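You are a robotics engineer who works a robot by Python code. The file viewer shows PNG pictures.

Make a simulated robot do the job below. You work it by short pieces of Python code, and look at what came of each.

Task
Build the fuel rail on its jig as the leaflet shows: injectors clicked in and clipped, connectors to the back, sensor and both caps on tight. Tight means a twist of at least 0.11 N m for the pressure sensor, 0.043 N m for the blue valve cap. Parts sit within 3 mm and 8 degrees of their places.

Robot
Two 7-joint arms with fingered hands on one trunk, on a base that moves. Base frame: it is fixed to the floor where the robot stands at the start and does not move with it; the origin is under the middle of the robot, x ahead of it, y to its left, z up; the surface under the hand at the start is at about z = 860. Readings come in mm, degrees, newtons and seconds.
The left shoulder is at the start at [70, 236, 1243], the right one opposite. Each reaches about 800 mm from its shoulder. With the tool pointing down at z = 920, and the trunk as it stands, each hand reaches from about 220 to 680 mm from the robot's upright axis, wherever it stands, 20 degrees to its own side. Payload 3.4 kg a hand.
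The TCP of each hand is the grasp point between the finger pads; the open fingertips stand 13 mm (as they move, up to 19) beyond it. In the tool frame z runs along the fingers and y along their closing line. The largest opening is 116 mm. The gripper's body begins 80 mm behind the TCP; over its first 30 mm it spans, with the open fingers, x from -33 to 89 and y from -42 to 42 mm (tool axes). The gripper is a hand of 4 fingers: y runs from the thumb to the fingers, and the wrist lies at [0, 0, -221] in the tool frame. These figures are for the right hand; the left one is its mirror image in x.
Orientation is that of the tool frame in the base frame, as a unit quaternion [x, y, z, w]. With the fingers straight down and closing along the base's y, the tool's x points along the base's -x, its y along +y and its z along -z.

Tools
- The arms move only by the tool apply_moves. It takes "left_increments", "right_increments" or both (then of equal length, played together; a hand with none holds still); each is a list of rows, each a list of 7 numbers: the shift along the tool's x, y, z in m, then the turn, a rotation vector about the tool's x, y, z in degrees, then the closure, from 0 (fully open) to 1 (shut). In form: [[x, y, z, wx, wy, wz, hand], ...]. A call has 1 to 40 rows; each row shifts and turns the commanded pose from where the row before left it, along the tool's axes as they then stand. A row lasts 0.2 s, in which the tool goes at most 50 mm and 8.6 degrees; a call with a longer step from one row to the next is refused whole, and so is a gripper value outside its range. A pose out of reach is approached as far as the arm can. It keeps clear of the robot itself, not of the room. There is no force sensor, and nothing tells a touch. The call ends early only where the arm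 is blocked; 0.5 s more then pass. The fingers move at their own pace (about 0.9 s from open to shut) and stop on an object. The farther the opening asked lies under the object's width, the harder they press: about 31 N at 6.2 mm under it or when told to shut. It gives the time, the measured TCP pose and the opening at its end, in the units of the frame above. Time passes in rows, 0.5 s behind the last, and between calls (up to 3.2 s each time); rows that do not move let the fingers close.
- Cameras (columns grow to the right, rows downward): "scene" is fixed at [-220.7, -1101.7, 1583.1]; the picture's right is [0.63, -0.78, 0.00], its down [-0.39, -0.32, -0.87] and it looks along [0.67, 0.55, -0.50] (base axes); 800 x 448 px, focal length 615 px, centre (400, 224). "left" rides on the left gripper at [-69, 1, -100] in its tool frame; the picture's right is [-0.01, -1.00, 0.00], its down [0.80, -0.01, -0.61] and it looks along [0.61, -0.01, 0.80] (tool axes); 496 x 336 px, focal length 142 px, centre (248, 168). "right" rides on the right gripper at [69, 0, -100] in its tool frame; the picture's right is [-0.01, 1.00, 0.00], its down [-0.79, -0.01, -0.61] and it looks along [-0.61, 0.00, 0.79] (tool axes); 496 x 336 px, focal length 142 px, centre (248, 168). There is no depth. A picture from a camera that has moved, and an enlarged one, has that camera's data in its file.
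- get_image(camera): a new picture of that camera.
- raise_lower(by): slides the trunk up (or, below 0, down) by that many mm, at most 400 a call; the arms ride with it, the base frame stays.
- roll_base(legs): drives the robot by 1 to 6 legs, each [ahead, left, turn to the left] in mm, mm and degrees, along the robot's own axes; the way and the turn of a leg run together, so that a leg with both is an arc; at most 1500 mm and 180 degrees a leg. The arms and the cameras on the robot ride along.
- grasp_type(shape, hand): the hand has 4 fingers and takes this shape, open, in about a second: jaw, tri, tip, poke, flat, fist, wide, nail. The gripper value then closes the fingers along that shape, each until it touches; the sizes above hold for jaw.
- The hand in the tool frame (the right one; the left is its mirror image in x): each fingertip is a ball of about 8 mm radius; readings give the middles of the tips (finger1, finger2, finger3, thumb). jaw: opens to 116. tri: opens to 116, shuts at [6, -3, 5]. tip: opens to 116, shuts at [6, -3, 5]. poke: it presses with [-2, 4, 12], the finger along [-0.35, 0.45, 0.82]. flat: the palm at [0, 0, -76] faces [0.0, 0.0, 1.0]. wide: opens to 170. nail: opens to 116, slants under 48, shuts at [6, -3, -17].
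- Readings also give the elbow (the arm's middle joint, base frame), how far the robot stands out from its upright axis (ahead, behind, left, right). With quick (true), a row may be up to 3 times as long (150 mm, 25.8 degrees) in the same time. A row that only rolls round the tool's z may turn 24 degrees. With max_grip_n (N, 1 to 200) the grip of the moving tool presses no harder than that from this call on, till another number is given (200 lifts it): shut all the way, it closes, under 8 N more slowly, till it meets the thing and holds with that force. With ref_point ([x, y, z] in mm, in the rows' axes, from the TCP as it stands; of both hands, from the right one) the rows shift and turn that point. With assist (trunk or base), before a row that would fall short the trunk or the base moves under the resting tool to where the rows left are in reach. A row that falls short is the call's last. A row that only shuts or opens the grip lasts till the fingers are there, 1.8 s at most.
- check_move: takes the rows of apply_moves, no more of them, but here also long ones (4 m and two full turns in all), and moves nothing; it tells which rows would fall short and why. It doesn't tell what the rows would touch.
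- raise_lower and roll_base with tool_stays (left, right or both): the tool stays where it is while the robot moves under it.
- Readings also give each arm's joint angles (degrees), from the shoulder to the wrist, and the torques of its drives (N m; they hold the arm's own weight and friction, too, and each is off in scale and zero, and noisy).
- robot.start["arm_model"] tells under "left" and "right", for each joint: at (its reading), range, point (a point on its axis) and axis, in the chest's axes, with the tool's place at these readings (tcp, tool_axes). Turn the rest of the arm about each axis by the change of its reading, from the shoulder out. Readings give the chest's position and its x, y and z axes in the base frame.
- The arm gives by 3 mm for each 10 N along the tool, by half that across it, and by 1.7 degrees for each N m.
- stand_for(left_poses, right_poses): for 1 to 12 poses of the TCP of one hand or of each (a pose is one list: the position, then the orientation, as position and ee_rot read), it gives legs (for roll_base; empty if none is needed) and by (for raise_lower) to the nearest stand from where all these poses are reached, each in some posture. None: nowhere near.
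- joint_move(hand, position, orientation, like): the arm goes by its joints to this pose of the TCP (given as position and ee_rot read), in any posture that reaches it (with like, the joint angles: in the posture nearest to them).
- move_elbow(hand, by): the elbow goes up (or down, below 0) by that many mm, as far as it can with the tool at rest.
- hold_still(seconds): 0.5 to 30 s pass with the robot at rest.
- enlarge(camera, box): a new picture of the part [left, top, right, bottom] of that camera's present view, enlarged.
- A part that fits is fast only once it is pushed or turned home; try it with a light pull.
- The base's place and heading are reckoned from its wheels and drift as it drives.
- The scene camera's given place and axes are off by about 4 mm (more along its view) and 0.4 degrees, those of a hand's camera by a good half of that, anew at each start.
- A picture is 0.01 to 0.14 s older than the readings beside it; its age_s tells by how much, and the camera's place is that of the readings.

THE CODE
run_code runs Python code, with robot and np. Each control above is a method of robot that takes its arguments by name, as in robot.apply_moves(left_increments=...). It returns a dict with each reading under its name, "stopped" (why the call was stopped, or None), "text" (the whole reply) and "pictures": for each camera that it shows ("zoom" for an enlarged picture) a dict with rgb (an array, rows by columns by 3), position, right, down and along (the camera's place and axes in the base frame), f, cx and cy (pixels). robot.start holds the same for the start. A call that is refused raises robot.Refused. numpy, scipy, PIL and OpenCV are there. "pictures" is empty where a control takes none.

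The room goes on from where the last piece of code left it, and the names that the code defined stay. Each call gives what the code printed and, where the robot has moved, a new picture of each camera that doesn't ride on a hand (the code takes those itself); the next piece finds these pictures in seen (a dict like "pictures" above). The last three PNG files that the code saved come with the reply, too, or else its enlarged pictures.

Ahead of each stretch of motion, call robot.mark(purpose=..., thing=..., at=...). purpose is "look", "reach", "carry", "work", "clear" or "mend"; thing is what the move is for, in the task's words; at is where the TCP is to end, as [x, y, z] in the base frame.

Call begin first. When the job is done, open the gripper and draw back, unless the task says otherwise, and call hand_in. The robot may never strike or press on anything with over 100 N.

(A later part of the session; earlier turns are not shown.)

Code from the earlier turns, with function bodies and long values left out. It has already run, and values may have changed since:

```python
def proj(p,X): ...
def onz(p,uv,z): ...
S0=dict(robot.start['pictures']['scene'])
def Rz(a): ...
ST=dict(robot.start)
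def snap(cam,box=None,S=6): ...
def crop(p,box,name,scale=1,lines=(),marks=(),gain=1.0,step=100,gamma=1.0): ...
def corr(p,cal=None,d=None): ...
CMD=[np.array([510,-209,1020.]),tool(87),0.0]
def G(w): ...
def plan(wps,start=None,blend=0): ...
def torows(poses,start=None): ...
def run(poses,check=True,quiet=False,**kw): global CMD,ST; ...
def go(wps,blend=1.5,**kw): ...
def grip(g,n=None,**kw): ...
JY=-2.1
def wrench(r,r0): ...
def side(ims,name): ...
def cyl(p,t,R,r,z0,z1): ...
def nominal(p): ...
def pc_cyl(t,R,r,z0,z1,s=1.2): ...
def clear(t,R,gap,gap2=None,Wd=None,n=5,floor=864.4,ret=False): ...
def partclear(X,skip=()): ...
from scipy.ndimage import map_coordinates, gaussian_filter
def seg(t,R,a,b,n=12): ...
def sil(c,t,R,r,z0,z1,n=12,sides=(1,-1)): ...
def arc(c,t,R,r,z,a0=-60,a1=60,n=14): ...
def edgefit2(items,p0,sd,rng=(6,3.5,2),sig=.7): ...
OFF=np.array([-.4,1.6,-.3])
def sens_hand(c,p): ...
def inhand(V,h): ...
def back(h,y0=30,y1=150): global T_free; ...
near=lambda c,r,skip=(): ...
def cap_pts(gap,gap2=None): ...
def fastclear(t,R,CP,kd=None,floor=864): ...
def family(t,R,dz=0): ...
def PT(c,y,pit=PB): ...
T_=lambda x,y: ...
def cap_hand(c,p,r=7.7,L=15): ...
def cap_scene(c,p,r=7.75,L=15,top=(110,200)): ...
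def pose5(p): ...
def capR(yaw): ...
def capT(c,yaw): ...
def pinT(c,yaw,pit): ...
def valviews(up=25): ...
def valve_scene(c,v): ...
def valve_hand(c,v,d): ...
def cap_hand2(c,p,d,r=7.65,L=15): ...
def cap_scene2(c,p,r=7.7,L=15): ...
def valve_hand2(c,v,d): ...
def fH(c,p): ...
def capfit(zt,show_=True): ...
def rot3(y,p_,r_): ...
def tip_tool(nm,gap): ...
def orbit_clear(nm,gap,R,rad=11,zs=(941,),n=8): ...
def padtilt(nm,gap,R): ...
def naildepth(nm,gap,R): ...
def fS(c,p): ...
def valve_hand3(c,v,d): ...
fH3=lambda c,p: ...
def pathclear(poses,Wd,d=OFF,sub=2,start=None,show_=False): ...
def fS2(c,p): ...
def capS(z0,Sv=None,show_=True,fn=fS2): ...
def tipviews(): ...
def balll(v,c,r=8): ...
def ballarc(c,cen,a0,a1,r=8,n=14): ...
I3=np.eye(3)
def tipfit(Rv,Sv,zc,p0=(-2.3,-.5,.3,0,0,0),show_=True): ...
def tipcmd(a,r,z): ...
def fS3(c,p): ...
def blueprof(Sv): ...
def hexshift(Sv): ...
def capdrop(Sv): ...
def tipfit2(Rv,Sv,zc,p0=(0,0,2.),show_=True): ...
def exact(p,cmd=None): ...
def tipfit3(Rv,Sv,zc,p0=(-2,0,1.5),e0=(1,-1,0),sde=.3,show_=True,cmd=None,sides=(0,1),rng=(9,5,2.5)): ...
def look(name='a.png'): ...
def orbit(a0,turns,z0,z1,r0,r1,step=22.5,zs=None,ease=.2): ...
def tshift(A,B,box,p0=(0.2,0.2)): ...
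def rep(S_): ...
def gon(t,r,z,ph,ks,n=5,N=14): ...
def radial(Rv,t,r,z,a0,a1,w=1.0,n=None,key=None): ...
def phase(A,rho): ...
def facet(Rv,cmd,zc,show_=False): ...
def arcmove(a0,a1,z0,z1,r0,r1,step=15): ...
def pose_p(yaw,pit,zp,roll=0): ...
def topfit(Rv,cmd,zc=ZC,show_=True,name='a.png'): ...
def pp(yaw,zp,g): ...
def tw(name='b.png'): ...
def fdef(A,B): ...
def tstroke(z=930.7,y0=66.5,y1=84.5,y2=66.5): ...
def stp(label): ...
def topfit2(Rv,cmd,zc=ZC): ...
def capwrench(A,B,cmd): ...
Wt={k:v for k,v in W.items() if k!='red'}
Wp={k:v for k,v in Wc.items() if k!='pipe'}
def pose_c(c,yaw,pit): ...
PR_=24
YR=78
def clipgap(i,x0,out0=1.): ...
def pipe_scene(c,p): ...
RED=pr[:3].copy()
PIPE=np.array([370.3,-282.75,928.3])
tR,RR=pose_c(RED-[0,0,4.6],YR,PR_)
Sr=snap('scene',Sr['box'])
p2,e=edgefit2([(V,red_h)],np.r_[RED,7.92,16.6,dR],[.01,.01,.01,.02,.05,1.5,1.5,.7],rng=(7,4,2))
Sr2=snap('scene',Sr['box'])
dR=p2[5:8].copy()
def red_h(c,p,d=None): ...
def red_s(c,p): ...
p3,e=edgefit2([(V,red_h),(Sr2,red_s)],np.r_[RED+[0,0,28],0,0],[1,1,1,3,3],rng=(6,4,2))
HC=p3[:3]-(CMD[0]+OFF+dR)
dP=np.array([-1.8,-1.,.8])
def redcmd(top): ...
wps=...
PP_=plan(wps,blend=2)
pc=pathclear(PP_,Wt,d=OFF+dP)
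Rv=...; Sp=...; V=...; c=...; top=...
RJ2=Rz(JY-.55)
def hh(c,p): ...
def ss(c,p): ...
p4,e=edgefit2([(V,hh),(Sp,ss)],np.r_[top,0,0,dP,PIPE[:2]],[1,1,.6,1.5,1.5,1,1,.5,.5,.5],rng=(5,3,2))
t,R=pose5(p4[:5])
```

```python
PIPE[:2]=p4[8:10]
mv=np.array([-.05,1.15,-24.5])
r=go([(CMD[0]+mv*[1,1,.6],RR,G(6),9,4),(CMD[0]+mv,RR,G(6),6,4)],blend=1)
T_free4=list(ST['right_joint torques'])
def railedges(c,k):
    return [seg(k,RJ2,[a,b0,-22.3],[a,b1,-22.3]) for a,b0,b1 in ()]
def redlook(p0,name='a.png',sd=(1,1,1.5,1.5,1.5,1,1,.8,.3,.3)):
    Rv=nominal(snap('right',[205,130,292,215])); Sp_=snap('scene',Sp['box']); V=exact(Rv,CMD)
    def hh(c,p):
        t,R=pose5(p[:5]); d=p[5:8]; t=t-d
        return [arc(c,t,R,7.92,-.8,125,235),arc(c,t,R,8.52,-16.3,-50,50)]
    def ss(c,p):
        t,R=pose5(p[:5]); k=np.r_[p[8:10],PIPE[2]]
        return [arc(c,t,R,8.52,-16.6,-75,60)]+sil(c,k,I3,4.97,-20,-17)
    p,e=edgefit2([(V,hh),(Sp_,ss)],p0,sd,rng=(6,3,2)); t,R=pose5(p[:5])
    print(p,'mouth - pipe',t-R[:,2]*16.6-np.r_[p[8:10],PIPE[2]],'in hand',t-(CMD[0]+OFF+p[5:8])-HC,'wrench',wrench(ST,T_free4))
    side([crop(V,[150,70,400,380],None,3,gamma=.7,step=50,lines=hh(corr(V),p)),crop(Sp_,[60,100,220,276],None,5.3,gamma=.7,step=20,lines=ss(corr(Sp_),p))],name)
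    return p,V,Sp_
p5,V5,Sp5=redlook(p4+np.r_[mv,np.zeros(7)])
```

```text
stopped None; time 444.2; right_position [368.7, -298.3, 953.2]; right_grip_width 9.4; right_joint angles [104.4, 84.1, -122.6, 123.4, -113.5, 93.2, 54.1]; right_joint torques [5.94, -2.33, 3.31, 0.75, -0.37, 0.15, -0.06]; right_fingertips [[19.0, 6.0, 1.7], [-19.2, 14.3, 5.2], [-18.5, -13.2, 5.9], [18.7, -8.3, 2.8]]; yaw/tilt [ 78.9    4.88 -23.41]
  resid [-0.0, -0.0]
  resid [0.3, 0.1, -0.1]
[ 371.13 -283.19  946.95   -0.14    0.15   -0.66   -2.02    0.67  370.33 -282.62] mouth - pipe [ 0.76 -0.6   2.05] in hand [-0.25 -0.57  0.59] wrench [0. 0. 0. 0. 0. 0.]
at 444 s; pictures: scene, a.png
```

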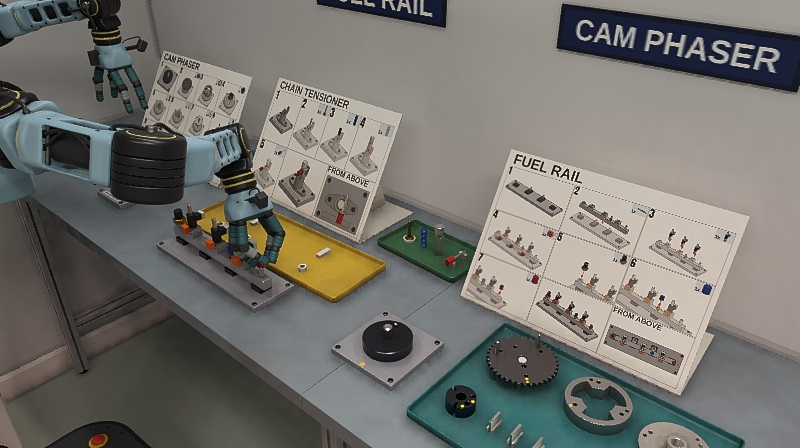

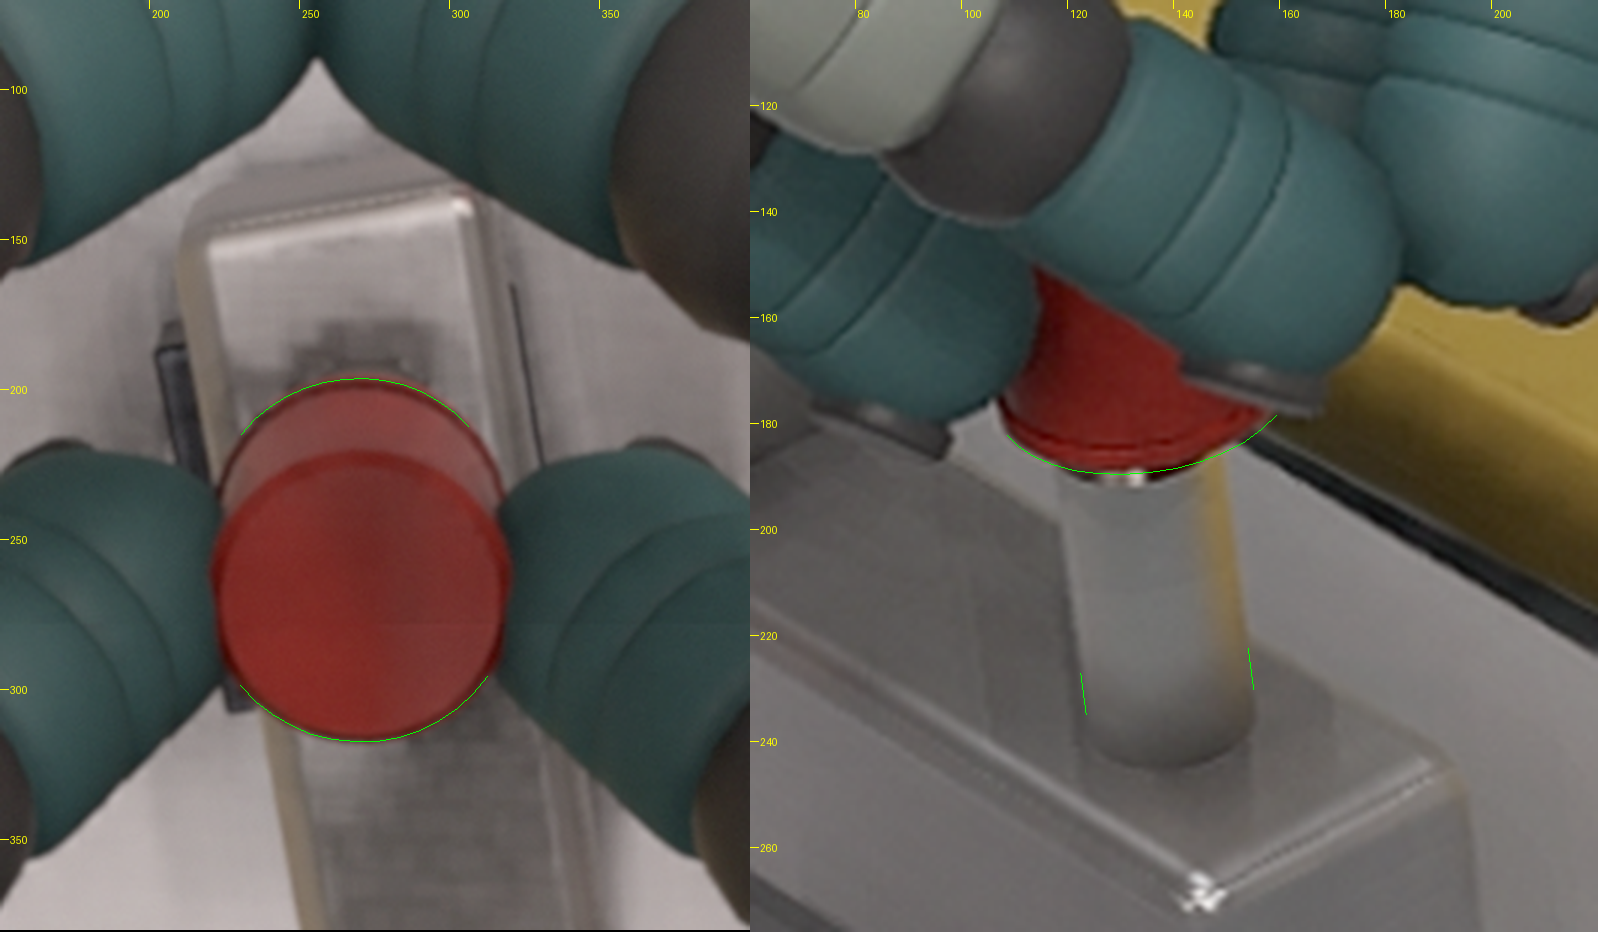

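```python
def hl(V,uv,w=7):
    a=V['rgb'].astype(float).mean(2)[int(uv[1])-w:int(uv[1])+w,int(uv[0])-w:int(uv[0])+w]; a=gaussian_filter(a,1); g=np.maximum(a-(a.max()-14),0); ys,xs=np.mgrid[0:2*w,0:2*w]
    return np.array([(g*xs).sum()/g.sum()+int(uv[0])-w+.5,(g*ys).sum()/g.sum()+int(uv[1])-w+.5])
u0=hl(V,(297,130.5)); u1=hl(V5,(304,138.7)); X0=onz(corr(V),u0,905.3-p4[7]); X1=onz(corr(V5),u1,905.3-p4[7]); print(u0,u1,X0,X1)
dd=(X0-X1); print('hand offset change',dd,'scene says',p5[5:8]-p4[5:8])
```

```text
[293.7  131.17] [302.46 138.95] [ 363.05 -294.29  904.49] [ 361.92 -294.41  904.49]
hand offset change [1.13 0.12 0.  ] scene says [ 0.74 -0.48 -0.14]
at 444 s; pictures: none, as the robot has not moved
```

```python
robot.mark(purpose='work',thing='red cap: push it onto the inlet pipe',at=[float(a) for a in CMD[0]+OFF+dP+[0,0,-17]])
mv=np.array([-.9,.3,-12.0])
r=go([(CMD[0]+[-.9,.3,-1.5],RR,G(6),2,4),(CMD[0]+mv,RR,G(6),3.5,4)],blend=1)
p6,V6,Sp6=redlook(p5+np.r_[mv,np.zeros(7)])
```

```text
stopped None; time 445.8; right_position [368.6, -298.9, 943.0]; right_grip_width 9.4; right_joint angles [102.8, 83.5, -123.3, 122.7, -114.5, 91.3, 54.9]; right_joint torques [6.07, -2.17, 3.27, 0.63, -0.24, 0.19, -0.05]; right_fingertips [[19.0, 6.0, 1.7], [-19.2, 14.3, 5.2], [-18.5, -13.2, 5.9], [18.7, -8.3, 2.8]]; yaw/tilt [ 78.9    4.88 -23.41]
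  resid [0.0, 0.0]
  resid [0.1, -0.0, 0.1]
[ 370.59 -282.99  935.35    1.2    -0.19   -0.26   -1.96    0.92  370.34 -282.64] mouth - pipe [ 0.3  -0.   -9.55] in hand [-0.3  -0.74  0.73] wrench [-0.24 -0.09  0.45  0.12  0.04 -0.04]
at 446 s; pictures: scene, a.png
```

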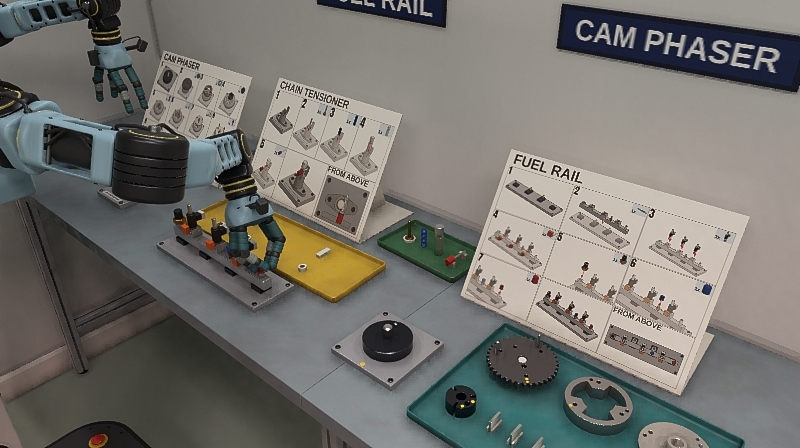

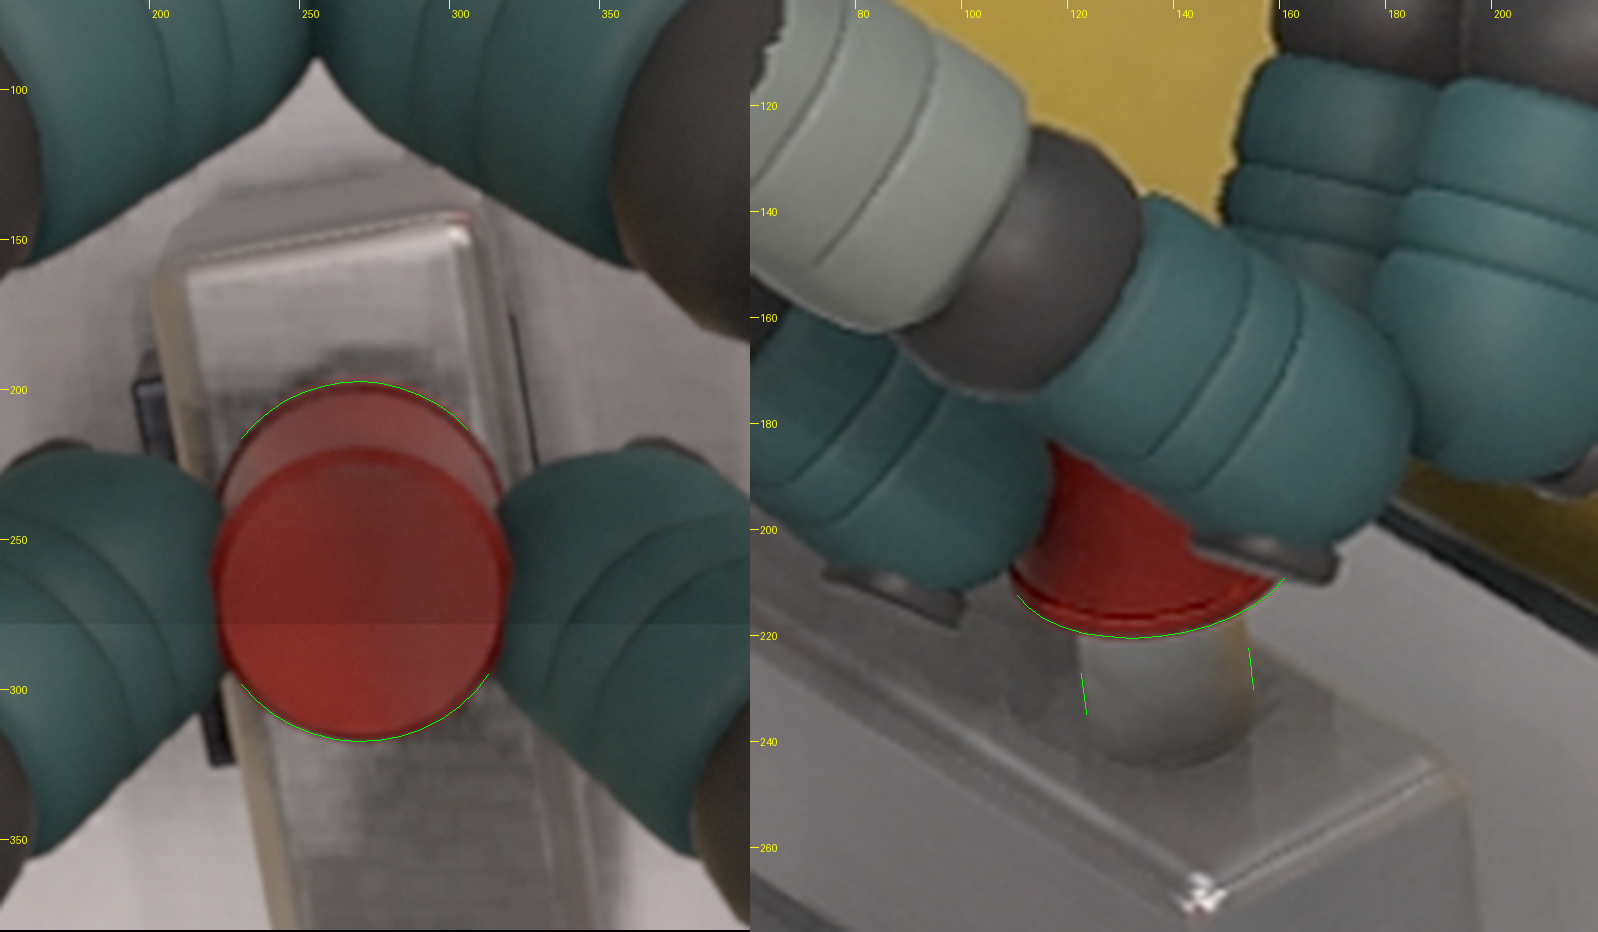

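```python
T_free4=list(ST['right_joint torques'])
mv=np.array([0,0,-6.5])
r=run([(CMD[0],RR,G(4))]+plan([(CMD[0]+mv,RR,G(4),2,4)],start=[CMD[0],RR,G(4)],blend=1),max_grip_n=18)
def redlook(p0,name='a.png',sd=(.5,.5,2.5,1.5,1.5,1,1,1.5,.3,.3)):
    Rv=nominal(snap('right',[205,130,292,215])); Sp_=snap('scene',Sp['box']); V=exact(Rv,CMD)
    def hh(c,p):
        t,R=pose5(p[:5]); d=p[5:8]; t=t-d
        return [arc(c,t,R,7.92,-.8,125,235),arc(c,t,R,8.52,-16.3,-50,50)]
    def ss(c,p):
        t,R=pose5(p[:5]); return [arc(c,t,R,8.52,-16.6,-75,45)]
    p,e=edgefit2([(V,hh),(Sp_,ss)],p0,sd,rng=(10,5,2)); t,R=pose5(p[:5])
    print(p,'mouth - pipe',t-R[:,2]*16.6-np.r_[p[8:10],PIPE[2]],'in hand',t-(CMD[0]+OFF+p[5:8])-HC,'wrench',wrench(ST,T_free4),'rail shift px',tshift(Sp6,Sp_,(125,248,200,274)))
    side([crop(V,[150,70,400,380],None,3,gamma=.7,step=50,lines=hh(corr(V),p)),crop(Sp_,[60,100,220,276],None,5.3,gamma=.7,step=20,lines=ss(corr(Sp_),p))],name)
    return p,V,Sp_
p7,V7,Sp7=redlook(p6+np.r_[0,0,-5,np.zeros(7)])
```

```text
stopped None; time 452.1; right_position [366.6, -296.9, 937.6]; right_grip_width 8.9; right_joint angles [102.0, 83.0, -123.6, 122.4, -115.0, 90.4, 55.4]; right_joint torques [4.89, -1.52, 2.03, 0.35, -0.19, 0.36, -0.07]; right_fingertips [[19.3, 3.8, 1.2], [-19.3, 12.5, 4.4], [-19.1, -12.5, 4.0], [18.2, -7.8, 2.4]]; yaw/tilt [ 78.88   4.8  -23.34]
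  resid [-0.0, 0.0]
  resid [0.1]
[ 370.37 -282.96  931.46    0.65   -0.41   -0.22   -0.61    1.37  370.34 -282.64] mouth - pipe [  0.14  -0.13 -13.44] in hand [-0.56 -2.06  2.89] wrench [-1.25 -1.53 -3.08 -0.04 -0.04  0.04] rail shift px [0.   0.18]
at 454 s; pictures: scene, a.png
```

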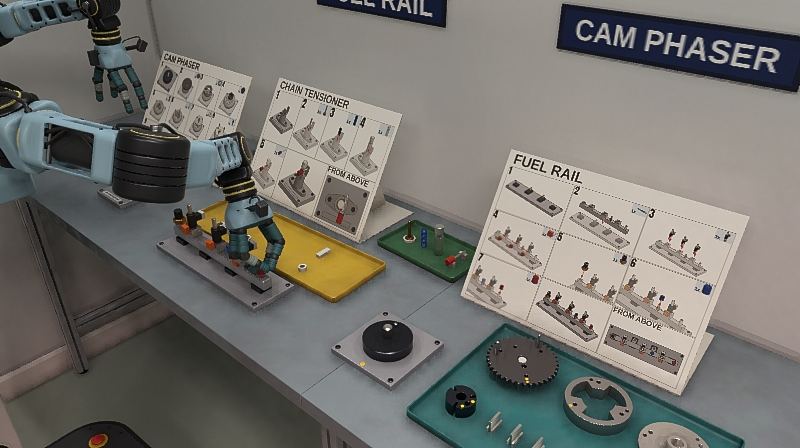

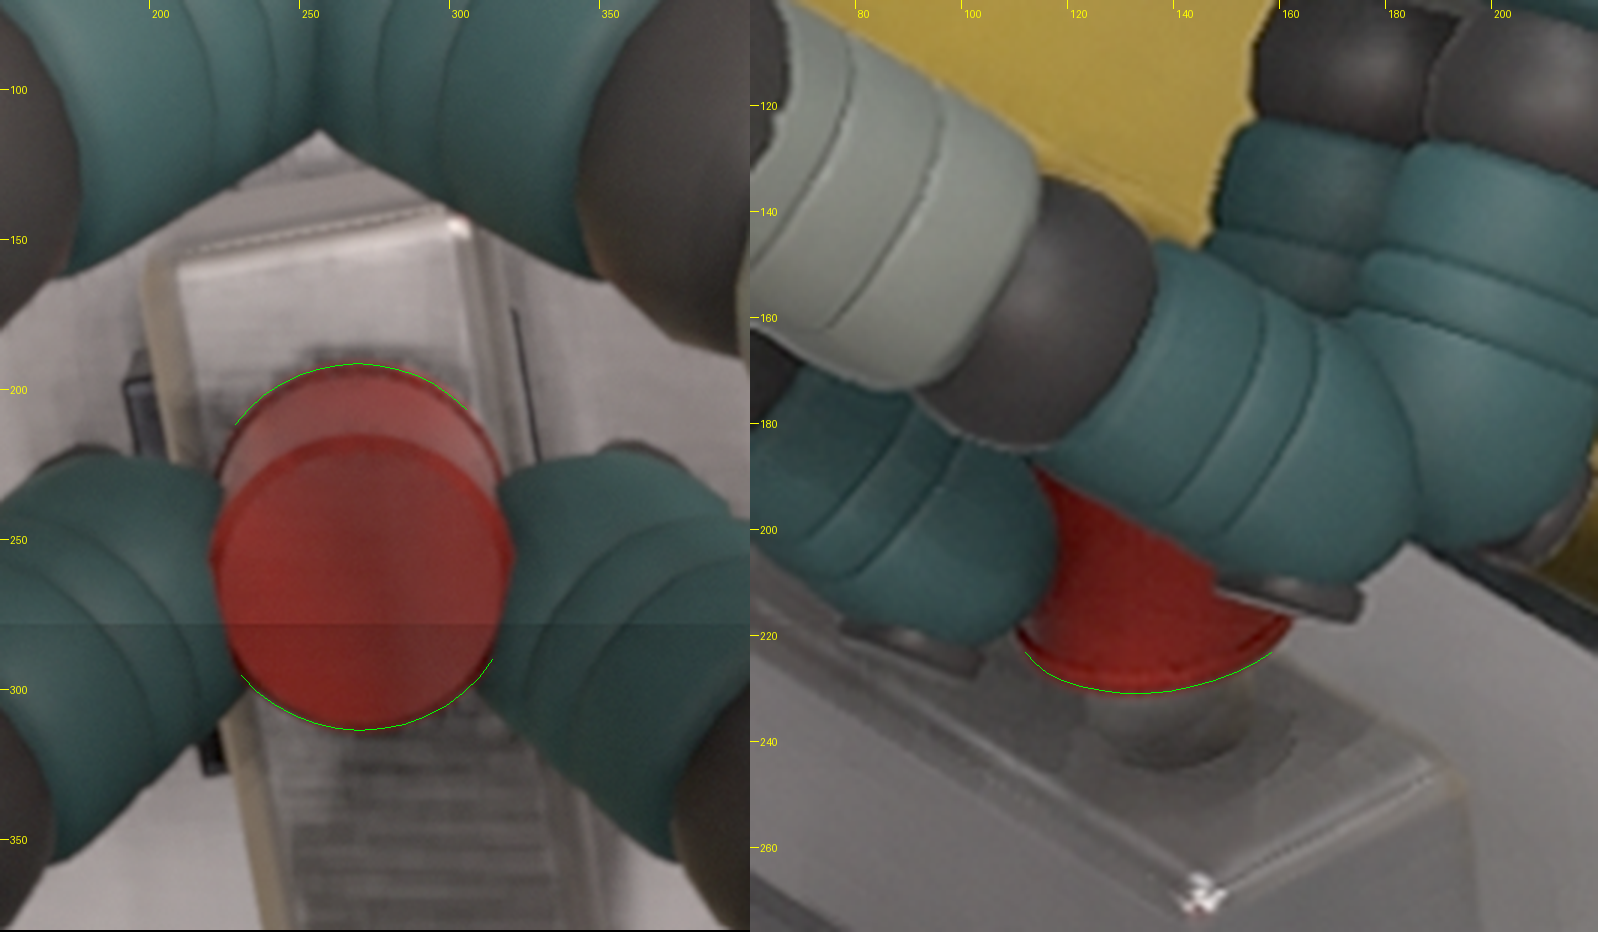

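```python
r=go([(CMD[0]+[0,-.5,-4.],RR,G(4),1.5,4)],blend=1)
p8,V8,Sp8=redlook(p7+np.r_[0,0,-.7,0,0,0,0,2,0,0])
```

```text
stopped None; time 458.3; right_position [369.2, -296.4, 934.3]; right_grip_width 8.8; right_joint angles [101.7, 82.7, -123.6, 122.0, -115.0, 89.8, 55.5]; right_joint torques [4.38, -0.98, 1.35, 0.78, 0.04, -0.2, -0.11]; right_fingertips [[19.3, 3.8, 1.2], [-19.3, 12.5, 4.4], [-19.1, -12.5, 4.0], [18.2, -7.8, 2.4]]; yaw/tilt [ 78.88   4.8  -23.34]
  resid [0.1, 0.0]
  resid [0.1]
[ 370.32 -283.03  930.65    0.21   -0.47   -0.08   -0.11    3.71  370.34 -282.64] mouth - pipe [  0.11  -0.33 -14.25] in hand [-0.75 -2.11  3.74] wrench [-1.26 -1.26 -6.27  0.18 -0.21  0.14] rail shift px [0.04 0.22]
at 460 s; pictures: scene, a.png
```

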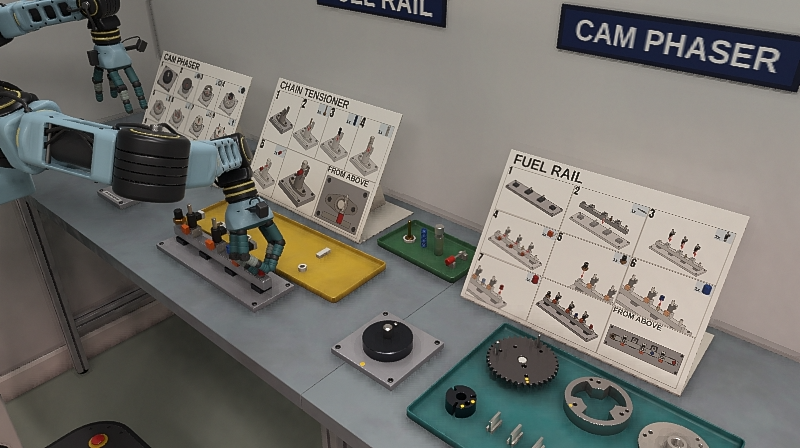

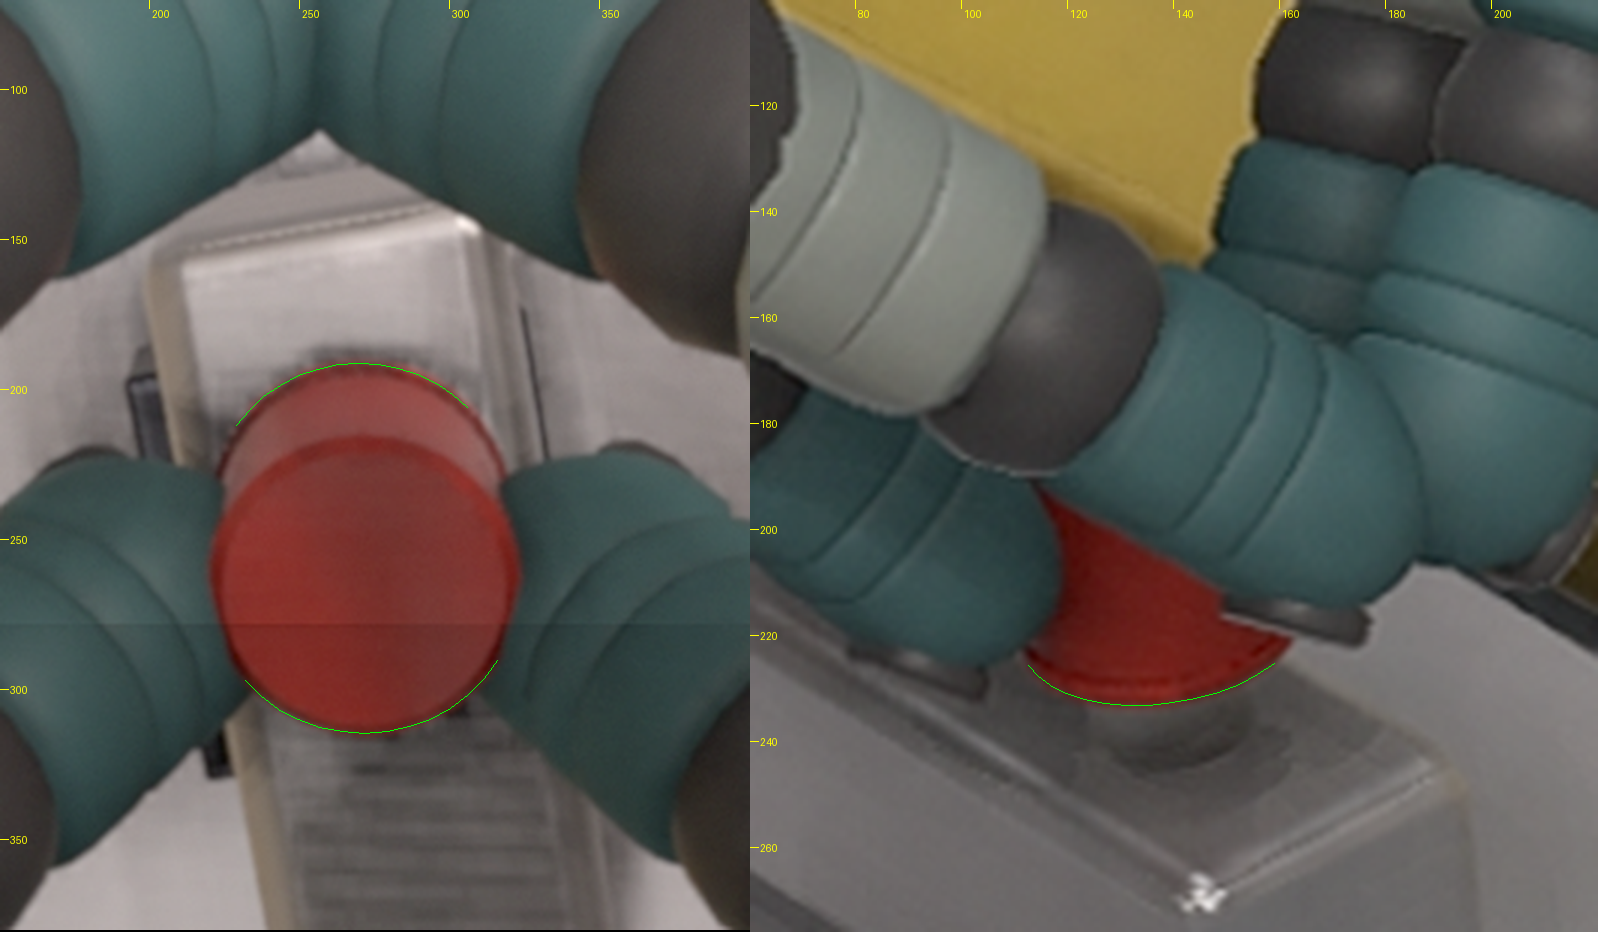

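```python
r=go([(CMD[0]+[0,-.5,-4.],RR,G(4),1.5,4)],blend=1)
p9,V9,Sp9=redlook(p8+np.r_[0,0,-.5,0,0,0,0,2.3,0,0])
```

```text
stopped None; time 464.2; right_position [368.9, -295.9, 932.9]; right_grip_width 8.8; right_joint angles [101.3, 82.6, -123.7, 121.8, -115.2, 89.3, 55.6]; right_joint torques [2.7, -1.21, 0.03, 0.06, 0.14, -0.36, -0.07]; right_fingertips [[19.3, 3.8, 1.2], [-18.7, 12.5, 3.6], [-19.1, -12.5, 4.0], [18.2, -7.8, 2.4]]; yaw/tilt [ 78.9    4.46 -23.35]
  resid [0.0, 0.0]
  resid [0.1]
[ 370.29 -283.12  930.79   -0.27    0.21   -0.16    0.83    6.06  370.34 -282.64] mouth - pipe [ -0.12  -0.55 -14.11] in hand [-0.7  -2.65  5.53] wrench [ -0.56  -1.82 -11.82  -0.    -0.04   0.04] rail shift px [0.1  0.31]
at 466 s; pictures: scene, a.png
```

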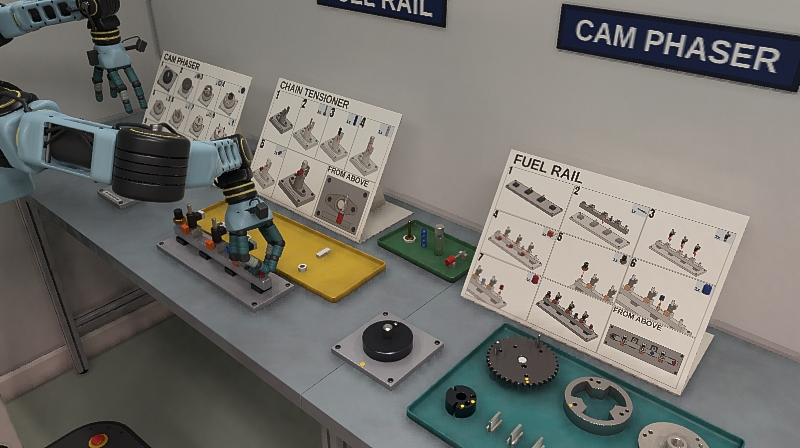

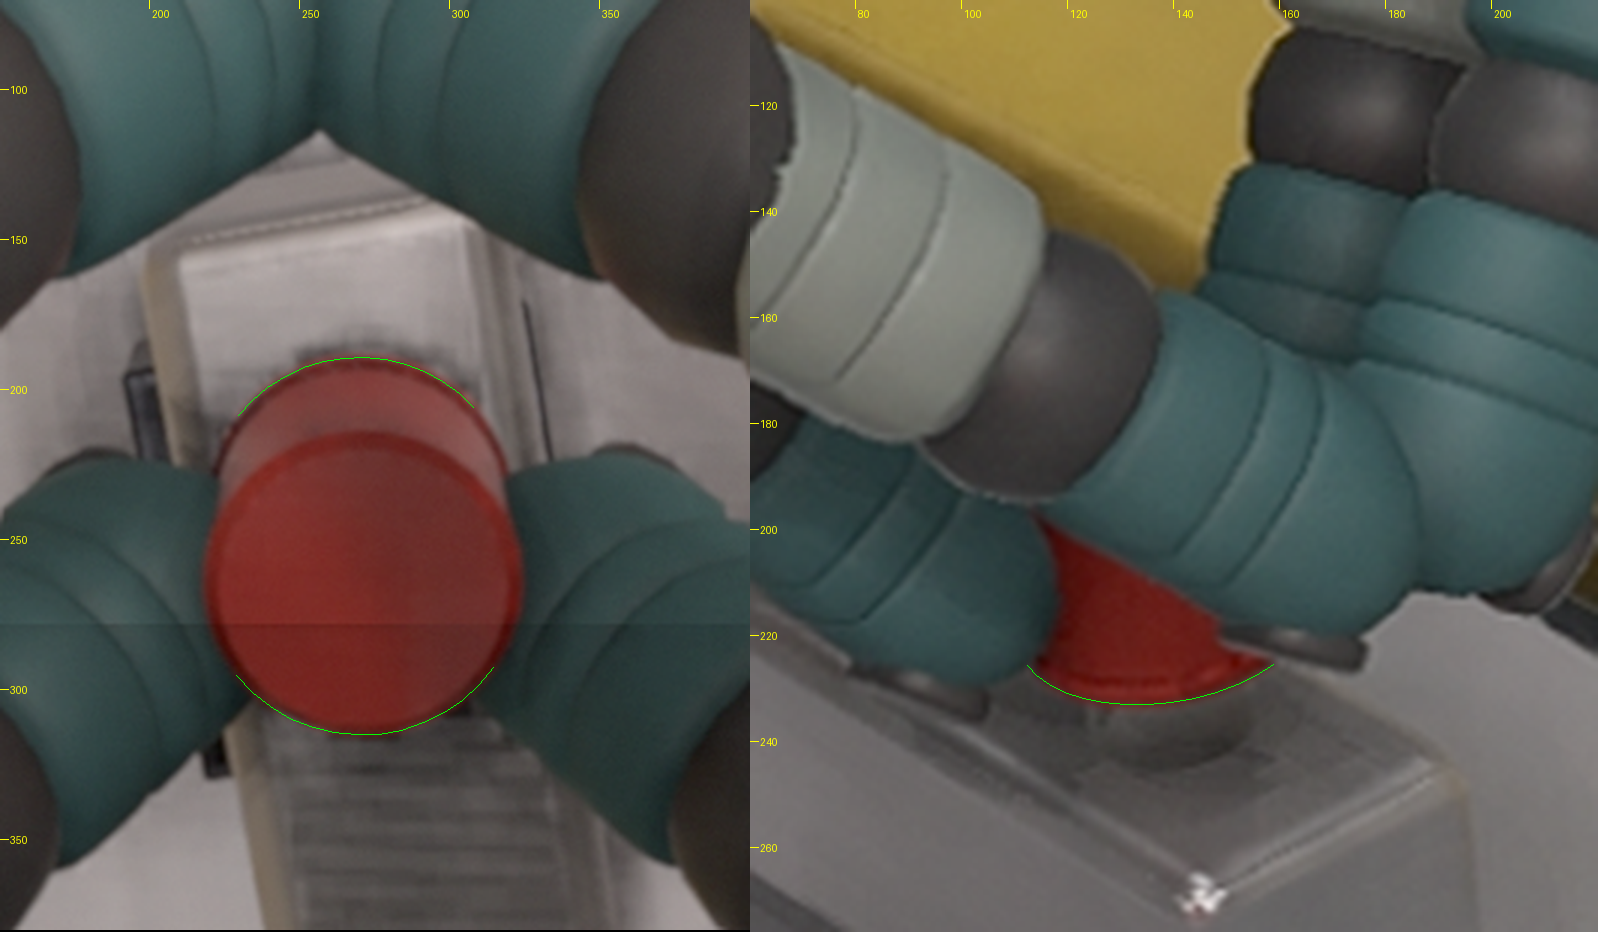

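```python
r=go([(CMD[0]+[0,.5,6.0],RR,G(4),2.5,4)],blend=1,max_grip_n=5)
p10,V10,Sp10=redlook(p9+np.r_[0,0,0,0,0,0,-1,-5,0,0])
```

```text
stopped None; time 470.8; right_position [368.6, -296.8, 934.7]; right_grip_width 8.7; right_joint angles [101.5, 82.9, -123.3, 122.2, -115.1, 90.0, 55.4]; right_joint torques [5.6, -0.34, 2.69, -0.14, -0.69, 0.78, -0.09]; right_fingertips [[19.1, 6.1, 1.7], [-19.6, 14.5, 3.0], [-19.6, -13.1, 5.5], [18.7, -7.7, 3.9]]; yaw/tilt [ 78.96   4.78 -23.32]
  resid [0.0, 0.0]
  resid [0.0]
[ 370.56 -283.27  930.48    0.28   -0.39    0.09   -0.2     1.76  370.34 -282.64] mouth - pipe [  0.33  -0.55 -14.42] in hand [-0.68 -2.28  3.52] wrench [-1.91 -4.66 -0.47  0.17 -0.23  0.12] rail shift px [0.89 0.67]
at 471 s; pictures: scene, a.png
```

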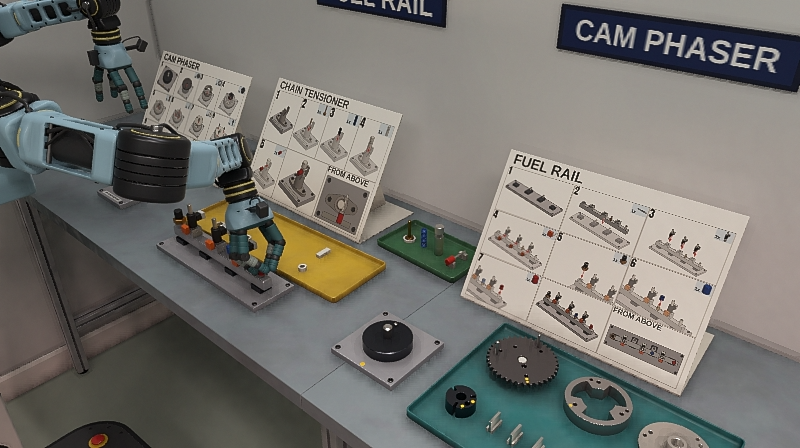

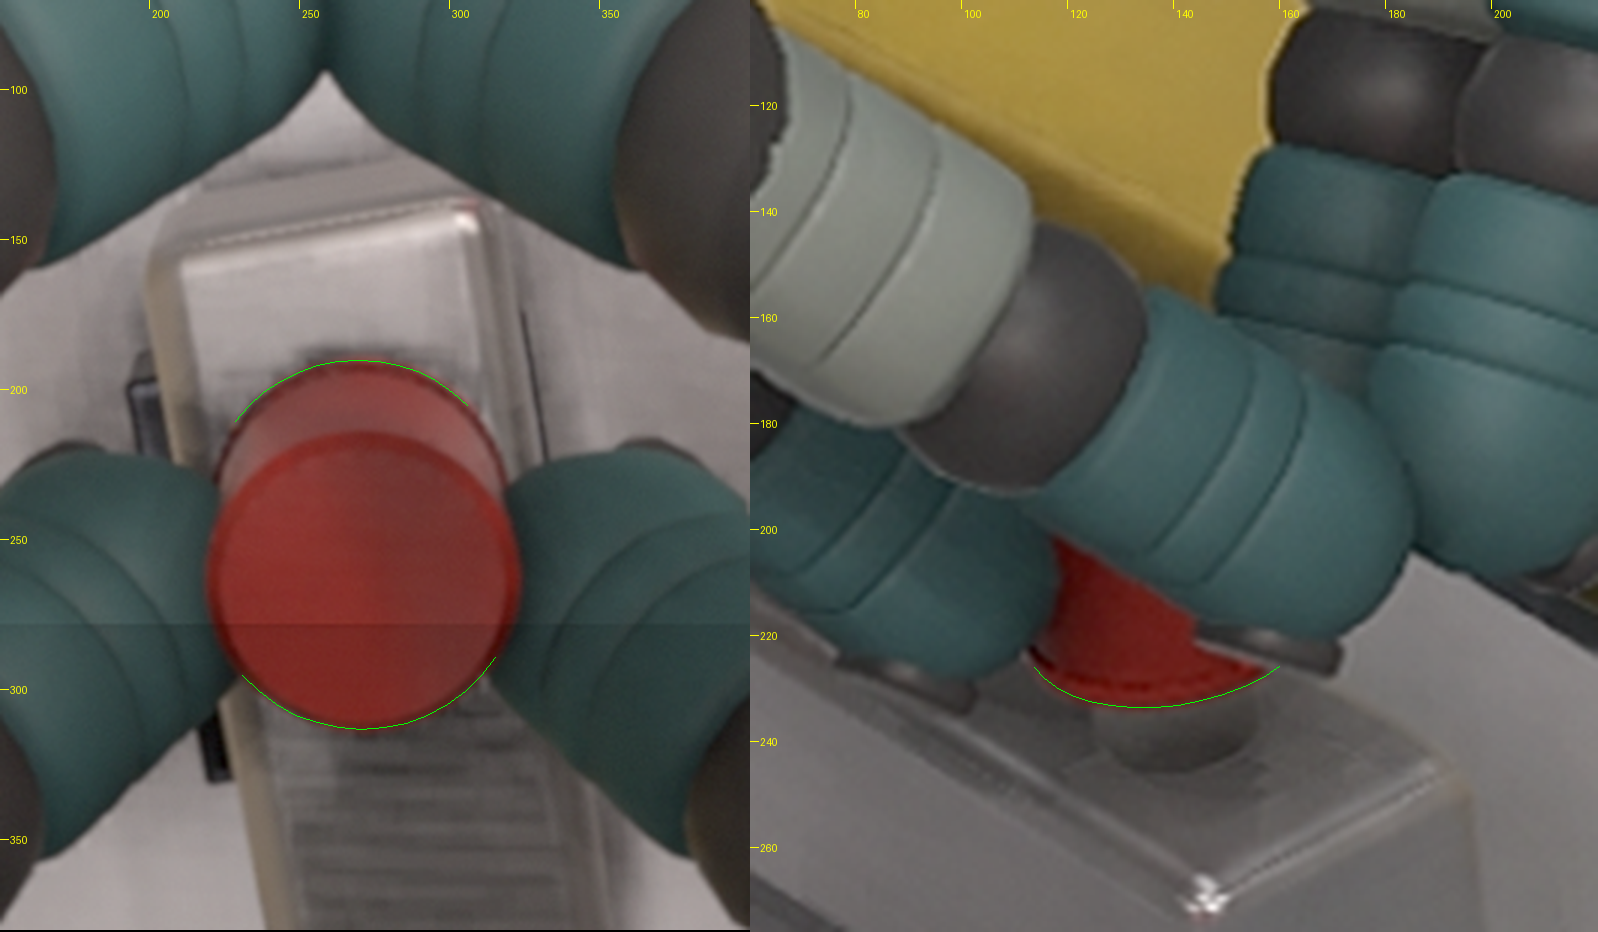

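```python
robot.mark(purpose='work',thing='red cap: light pull to check that it holds',at=[float(a) for a in CMD[0]+OFF+dP+[0,0,4]])
r=go([(CMD[0]+[0,.8,4.0],RR,G(4),1.5,4)],blend=1)
p11,V11,Sp11=redlook(p10+np.r_[0,0,1.5,0,0,0,0,-1,0,0])
print('rail shift from before the pull',tshift(Sp10,Sp11,(125,248,200,274),p0=(-.5,-3)), 'cap flange',tshift(Sp10,Sp11,(124,222,146,238),p0=(-.5,-3)))
```

```text
stopped None; time 471.8; right_position [367.9, -297.5, 935.1]; right_grip_width 9.6; right_joint angles [101.5, 83.0, -123.2, 122.5, -115.1, 90.4, 55.6]; right_joint torques [7.11, -1.15, 3.71, 0.5, -0.58, 1.14, -0.06]; right_fingertips [[19.1, 6.1, 1.7], [-19.4, 13.6, 3.9], [-19.6, -13.1, 5.5], [19.3, -8.7, 2.6]]; yaw/tilt [ 78.9    4.88 -23.41]
  resid [-0.0, 0.0]
  resid [0.1]
[ 370.65 -283.24  930.47   -0.16   -0.54   -0.24   -1.13   -0.43  370.34 -282.64] mouth - pipe [  0.46  -0.65 -14.43] in hand [-0.26 -2.11  1.7 ] wrench [-2.51 -2.46  5.32  0.06 -0.16  0.07] rail shift px [0.9  0.59]
rail shift from before the pull [ 0.01 -0.07] cap flange [-0.35 -0.02]
at 472 s; pictures: scene, a.png
```

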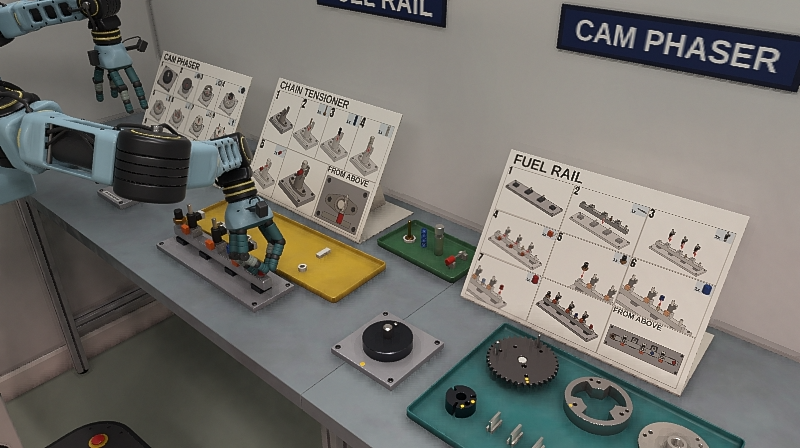

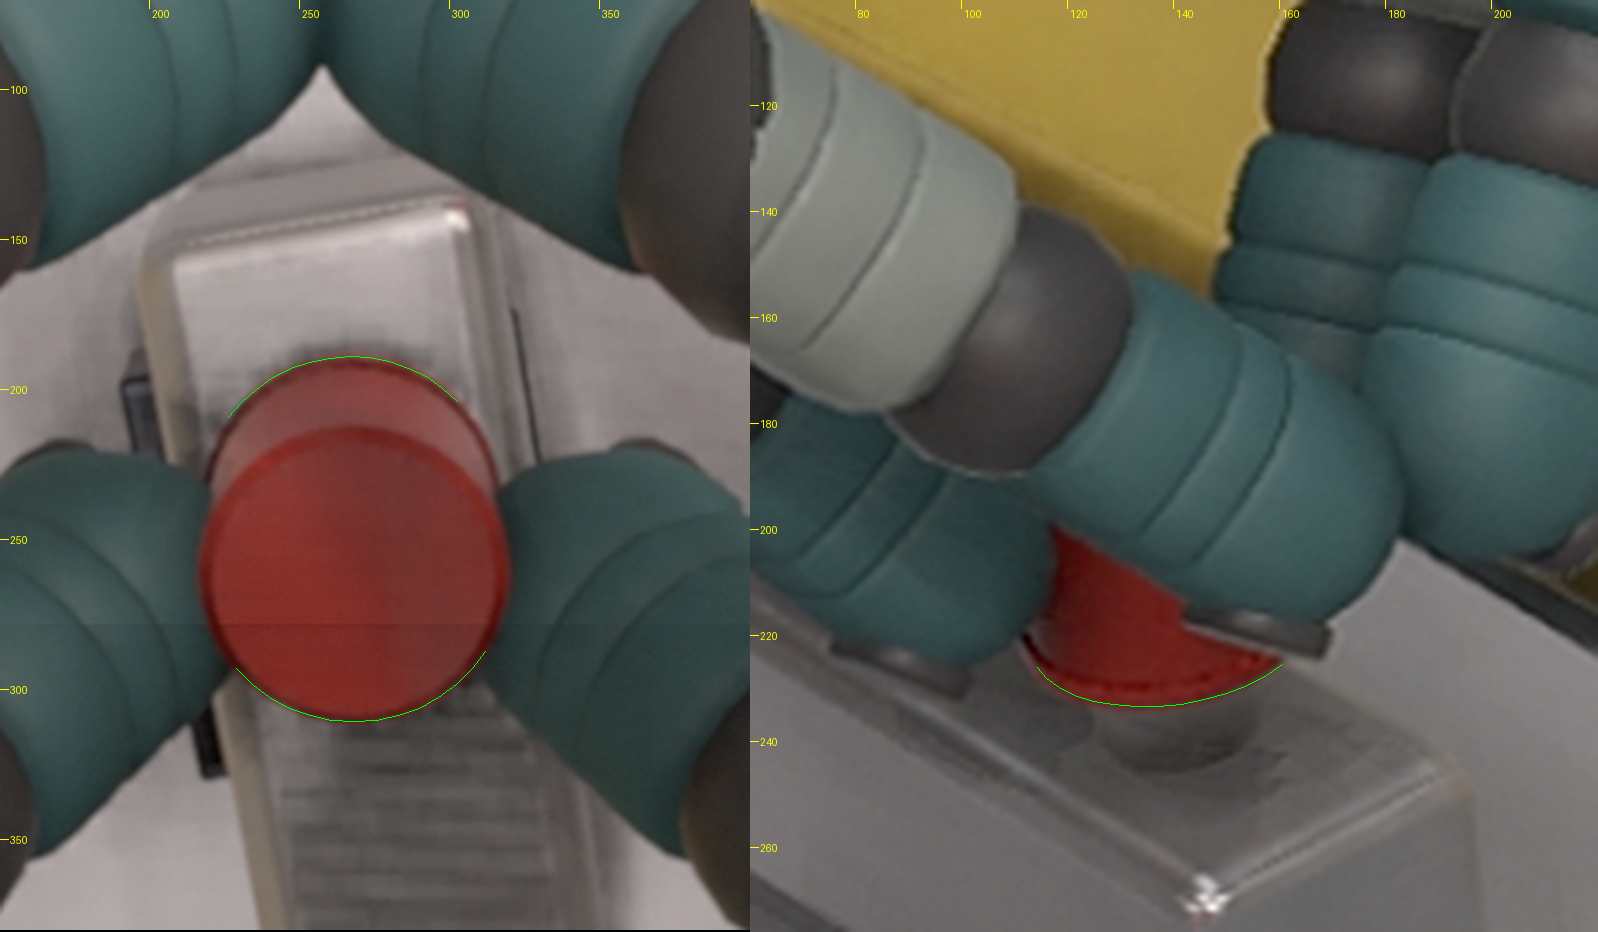

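```python
for g_ in (40,70,100,116): print(g_,clear(CMD[0]+OFF+[0,-1,0],RR,g_,g_,Wp,n=2))
robot.mark(purpose='clear',thing='red cap',at=[float(a) for a in CMD[0]+OFF])
r=run([(CMD[0]+[0,0,-.5],RR,G(50))],check=False,max_grip_n=60)
Sp12=snap('scene',[Sp['box'][0]-22,Sp['box'][1]-8,Sp['box'][2],Sp['box'][3]+4])
Rv=nominal(snap('right',[190,130,305,260]))
side([crop(Sp12,[0,0,396,348],None,2.6,gamma=.7,step=50),crop(Rv,[0,0,690,780],None,1.16,gamma=.7,step=50)],'a.png')
```

```text
40 [(16.0, 'f3tip', 'rail'), (18.7, 'f2tip', 'rail')]
70 [(19.7, 'f2prox', 'inj3'), (21.5, 'palm', 'inj3')]
100 [(19.7, 'f2prox', 'inj3'), (21.5, 'palm', 'inj3')]
116 [(19.7, 'f2prox', 'inj3'), (21.5, 'palm', 'inj3')]
stopped None; time 473.0; right_position [368.5, -297.7, 936.3]; right_grip_width 49.2; right_joint angles [101.6, 83.0, -123.1, 122.5, -115.0, 90.6, 55.4]; right_joint torques [6.57, -1.31, 3.41, 1.07, -0.29, 0.24, -0.08]; right_fingertips [[18.5, 32.0, 4.4], [-18.6, 33.4, 4.1], [-19.2, -33.1, 4.7], [19.2, -33.3, 4.1]]; yaw/tilt [ 78.9    4.88 -23.41]
at 473 s; pictures: scene, a.png
```

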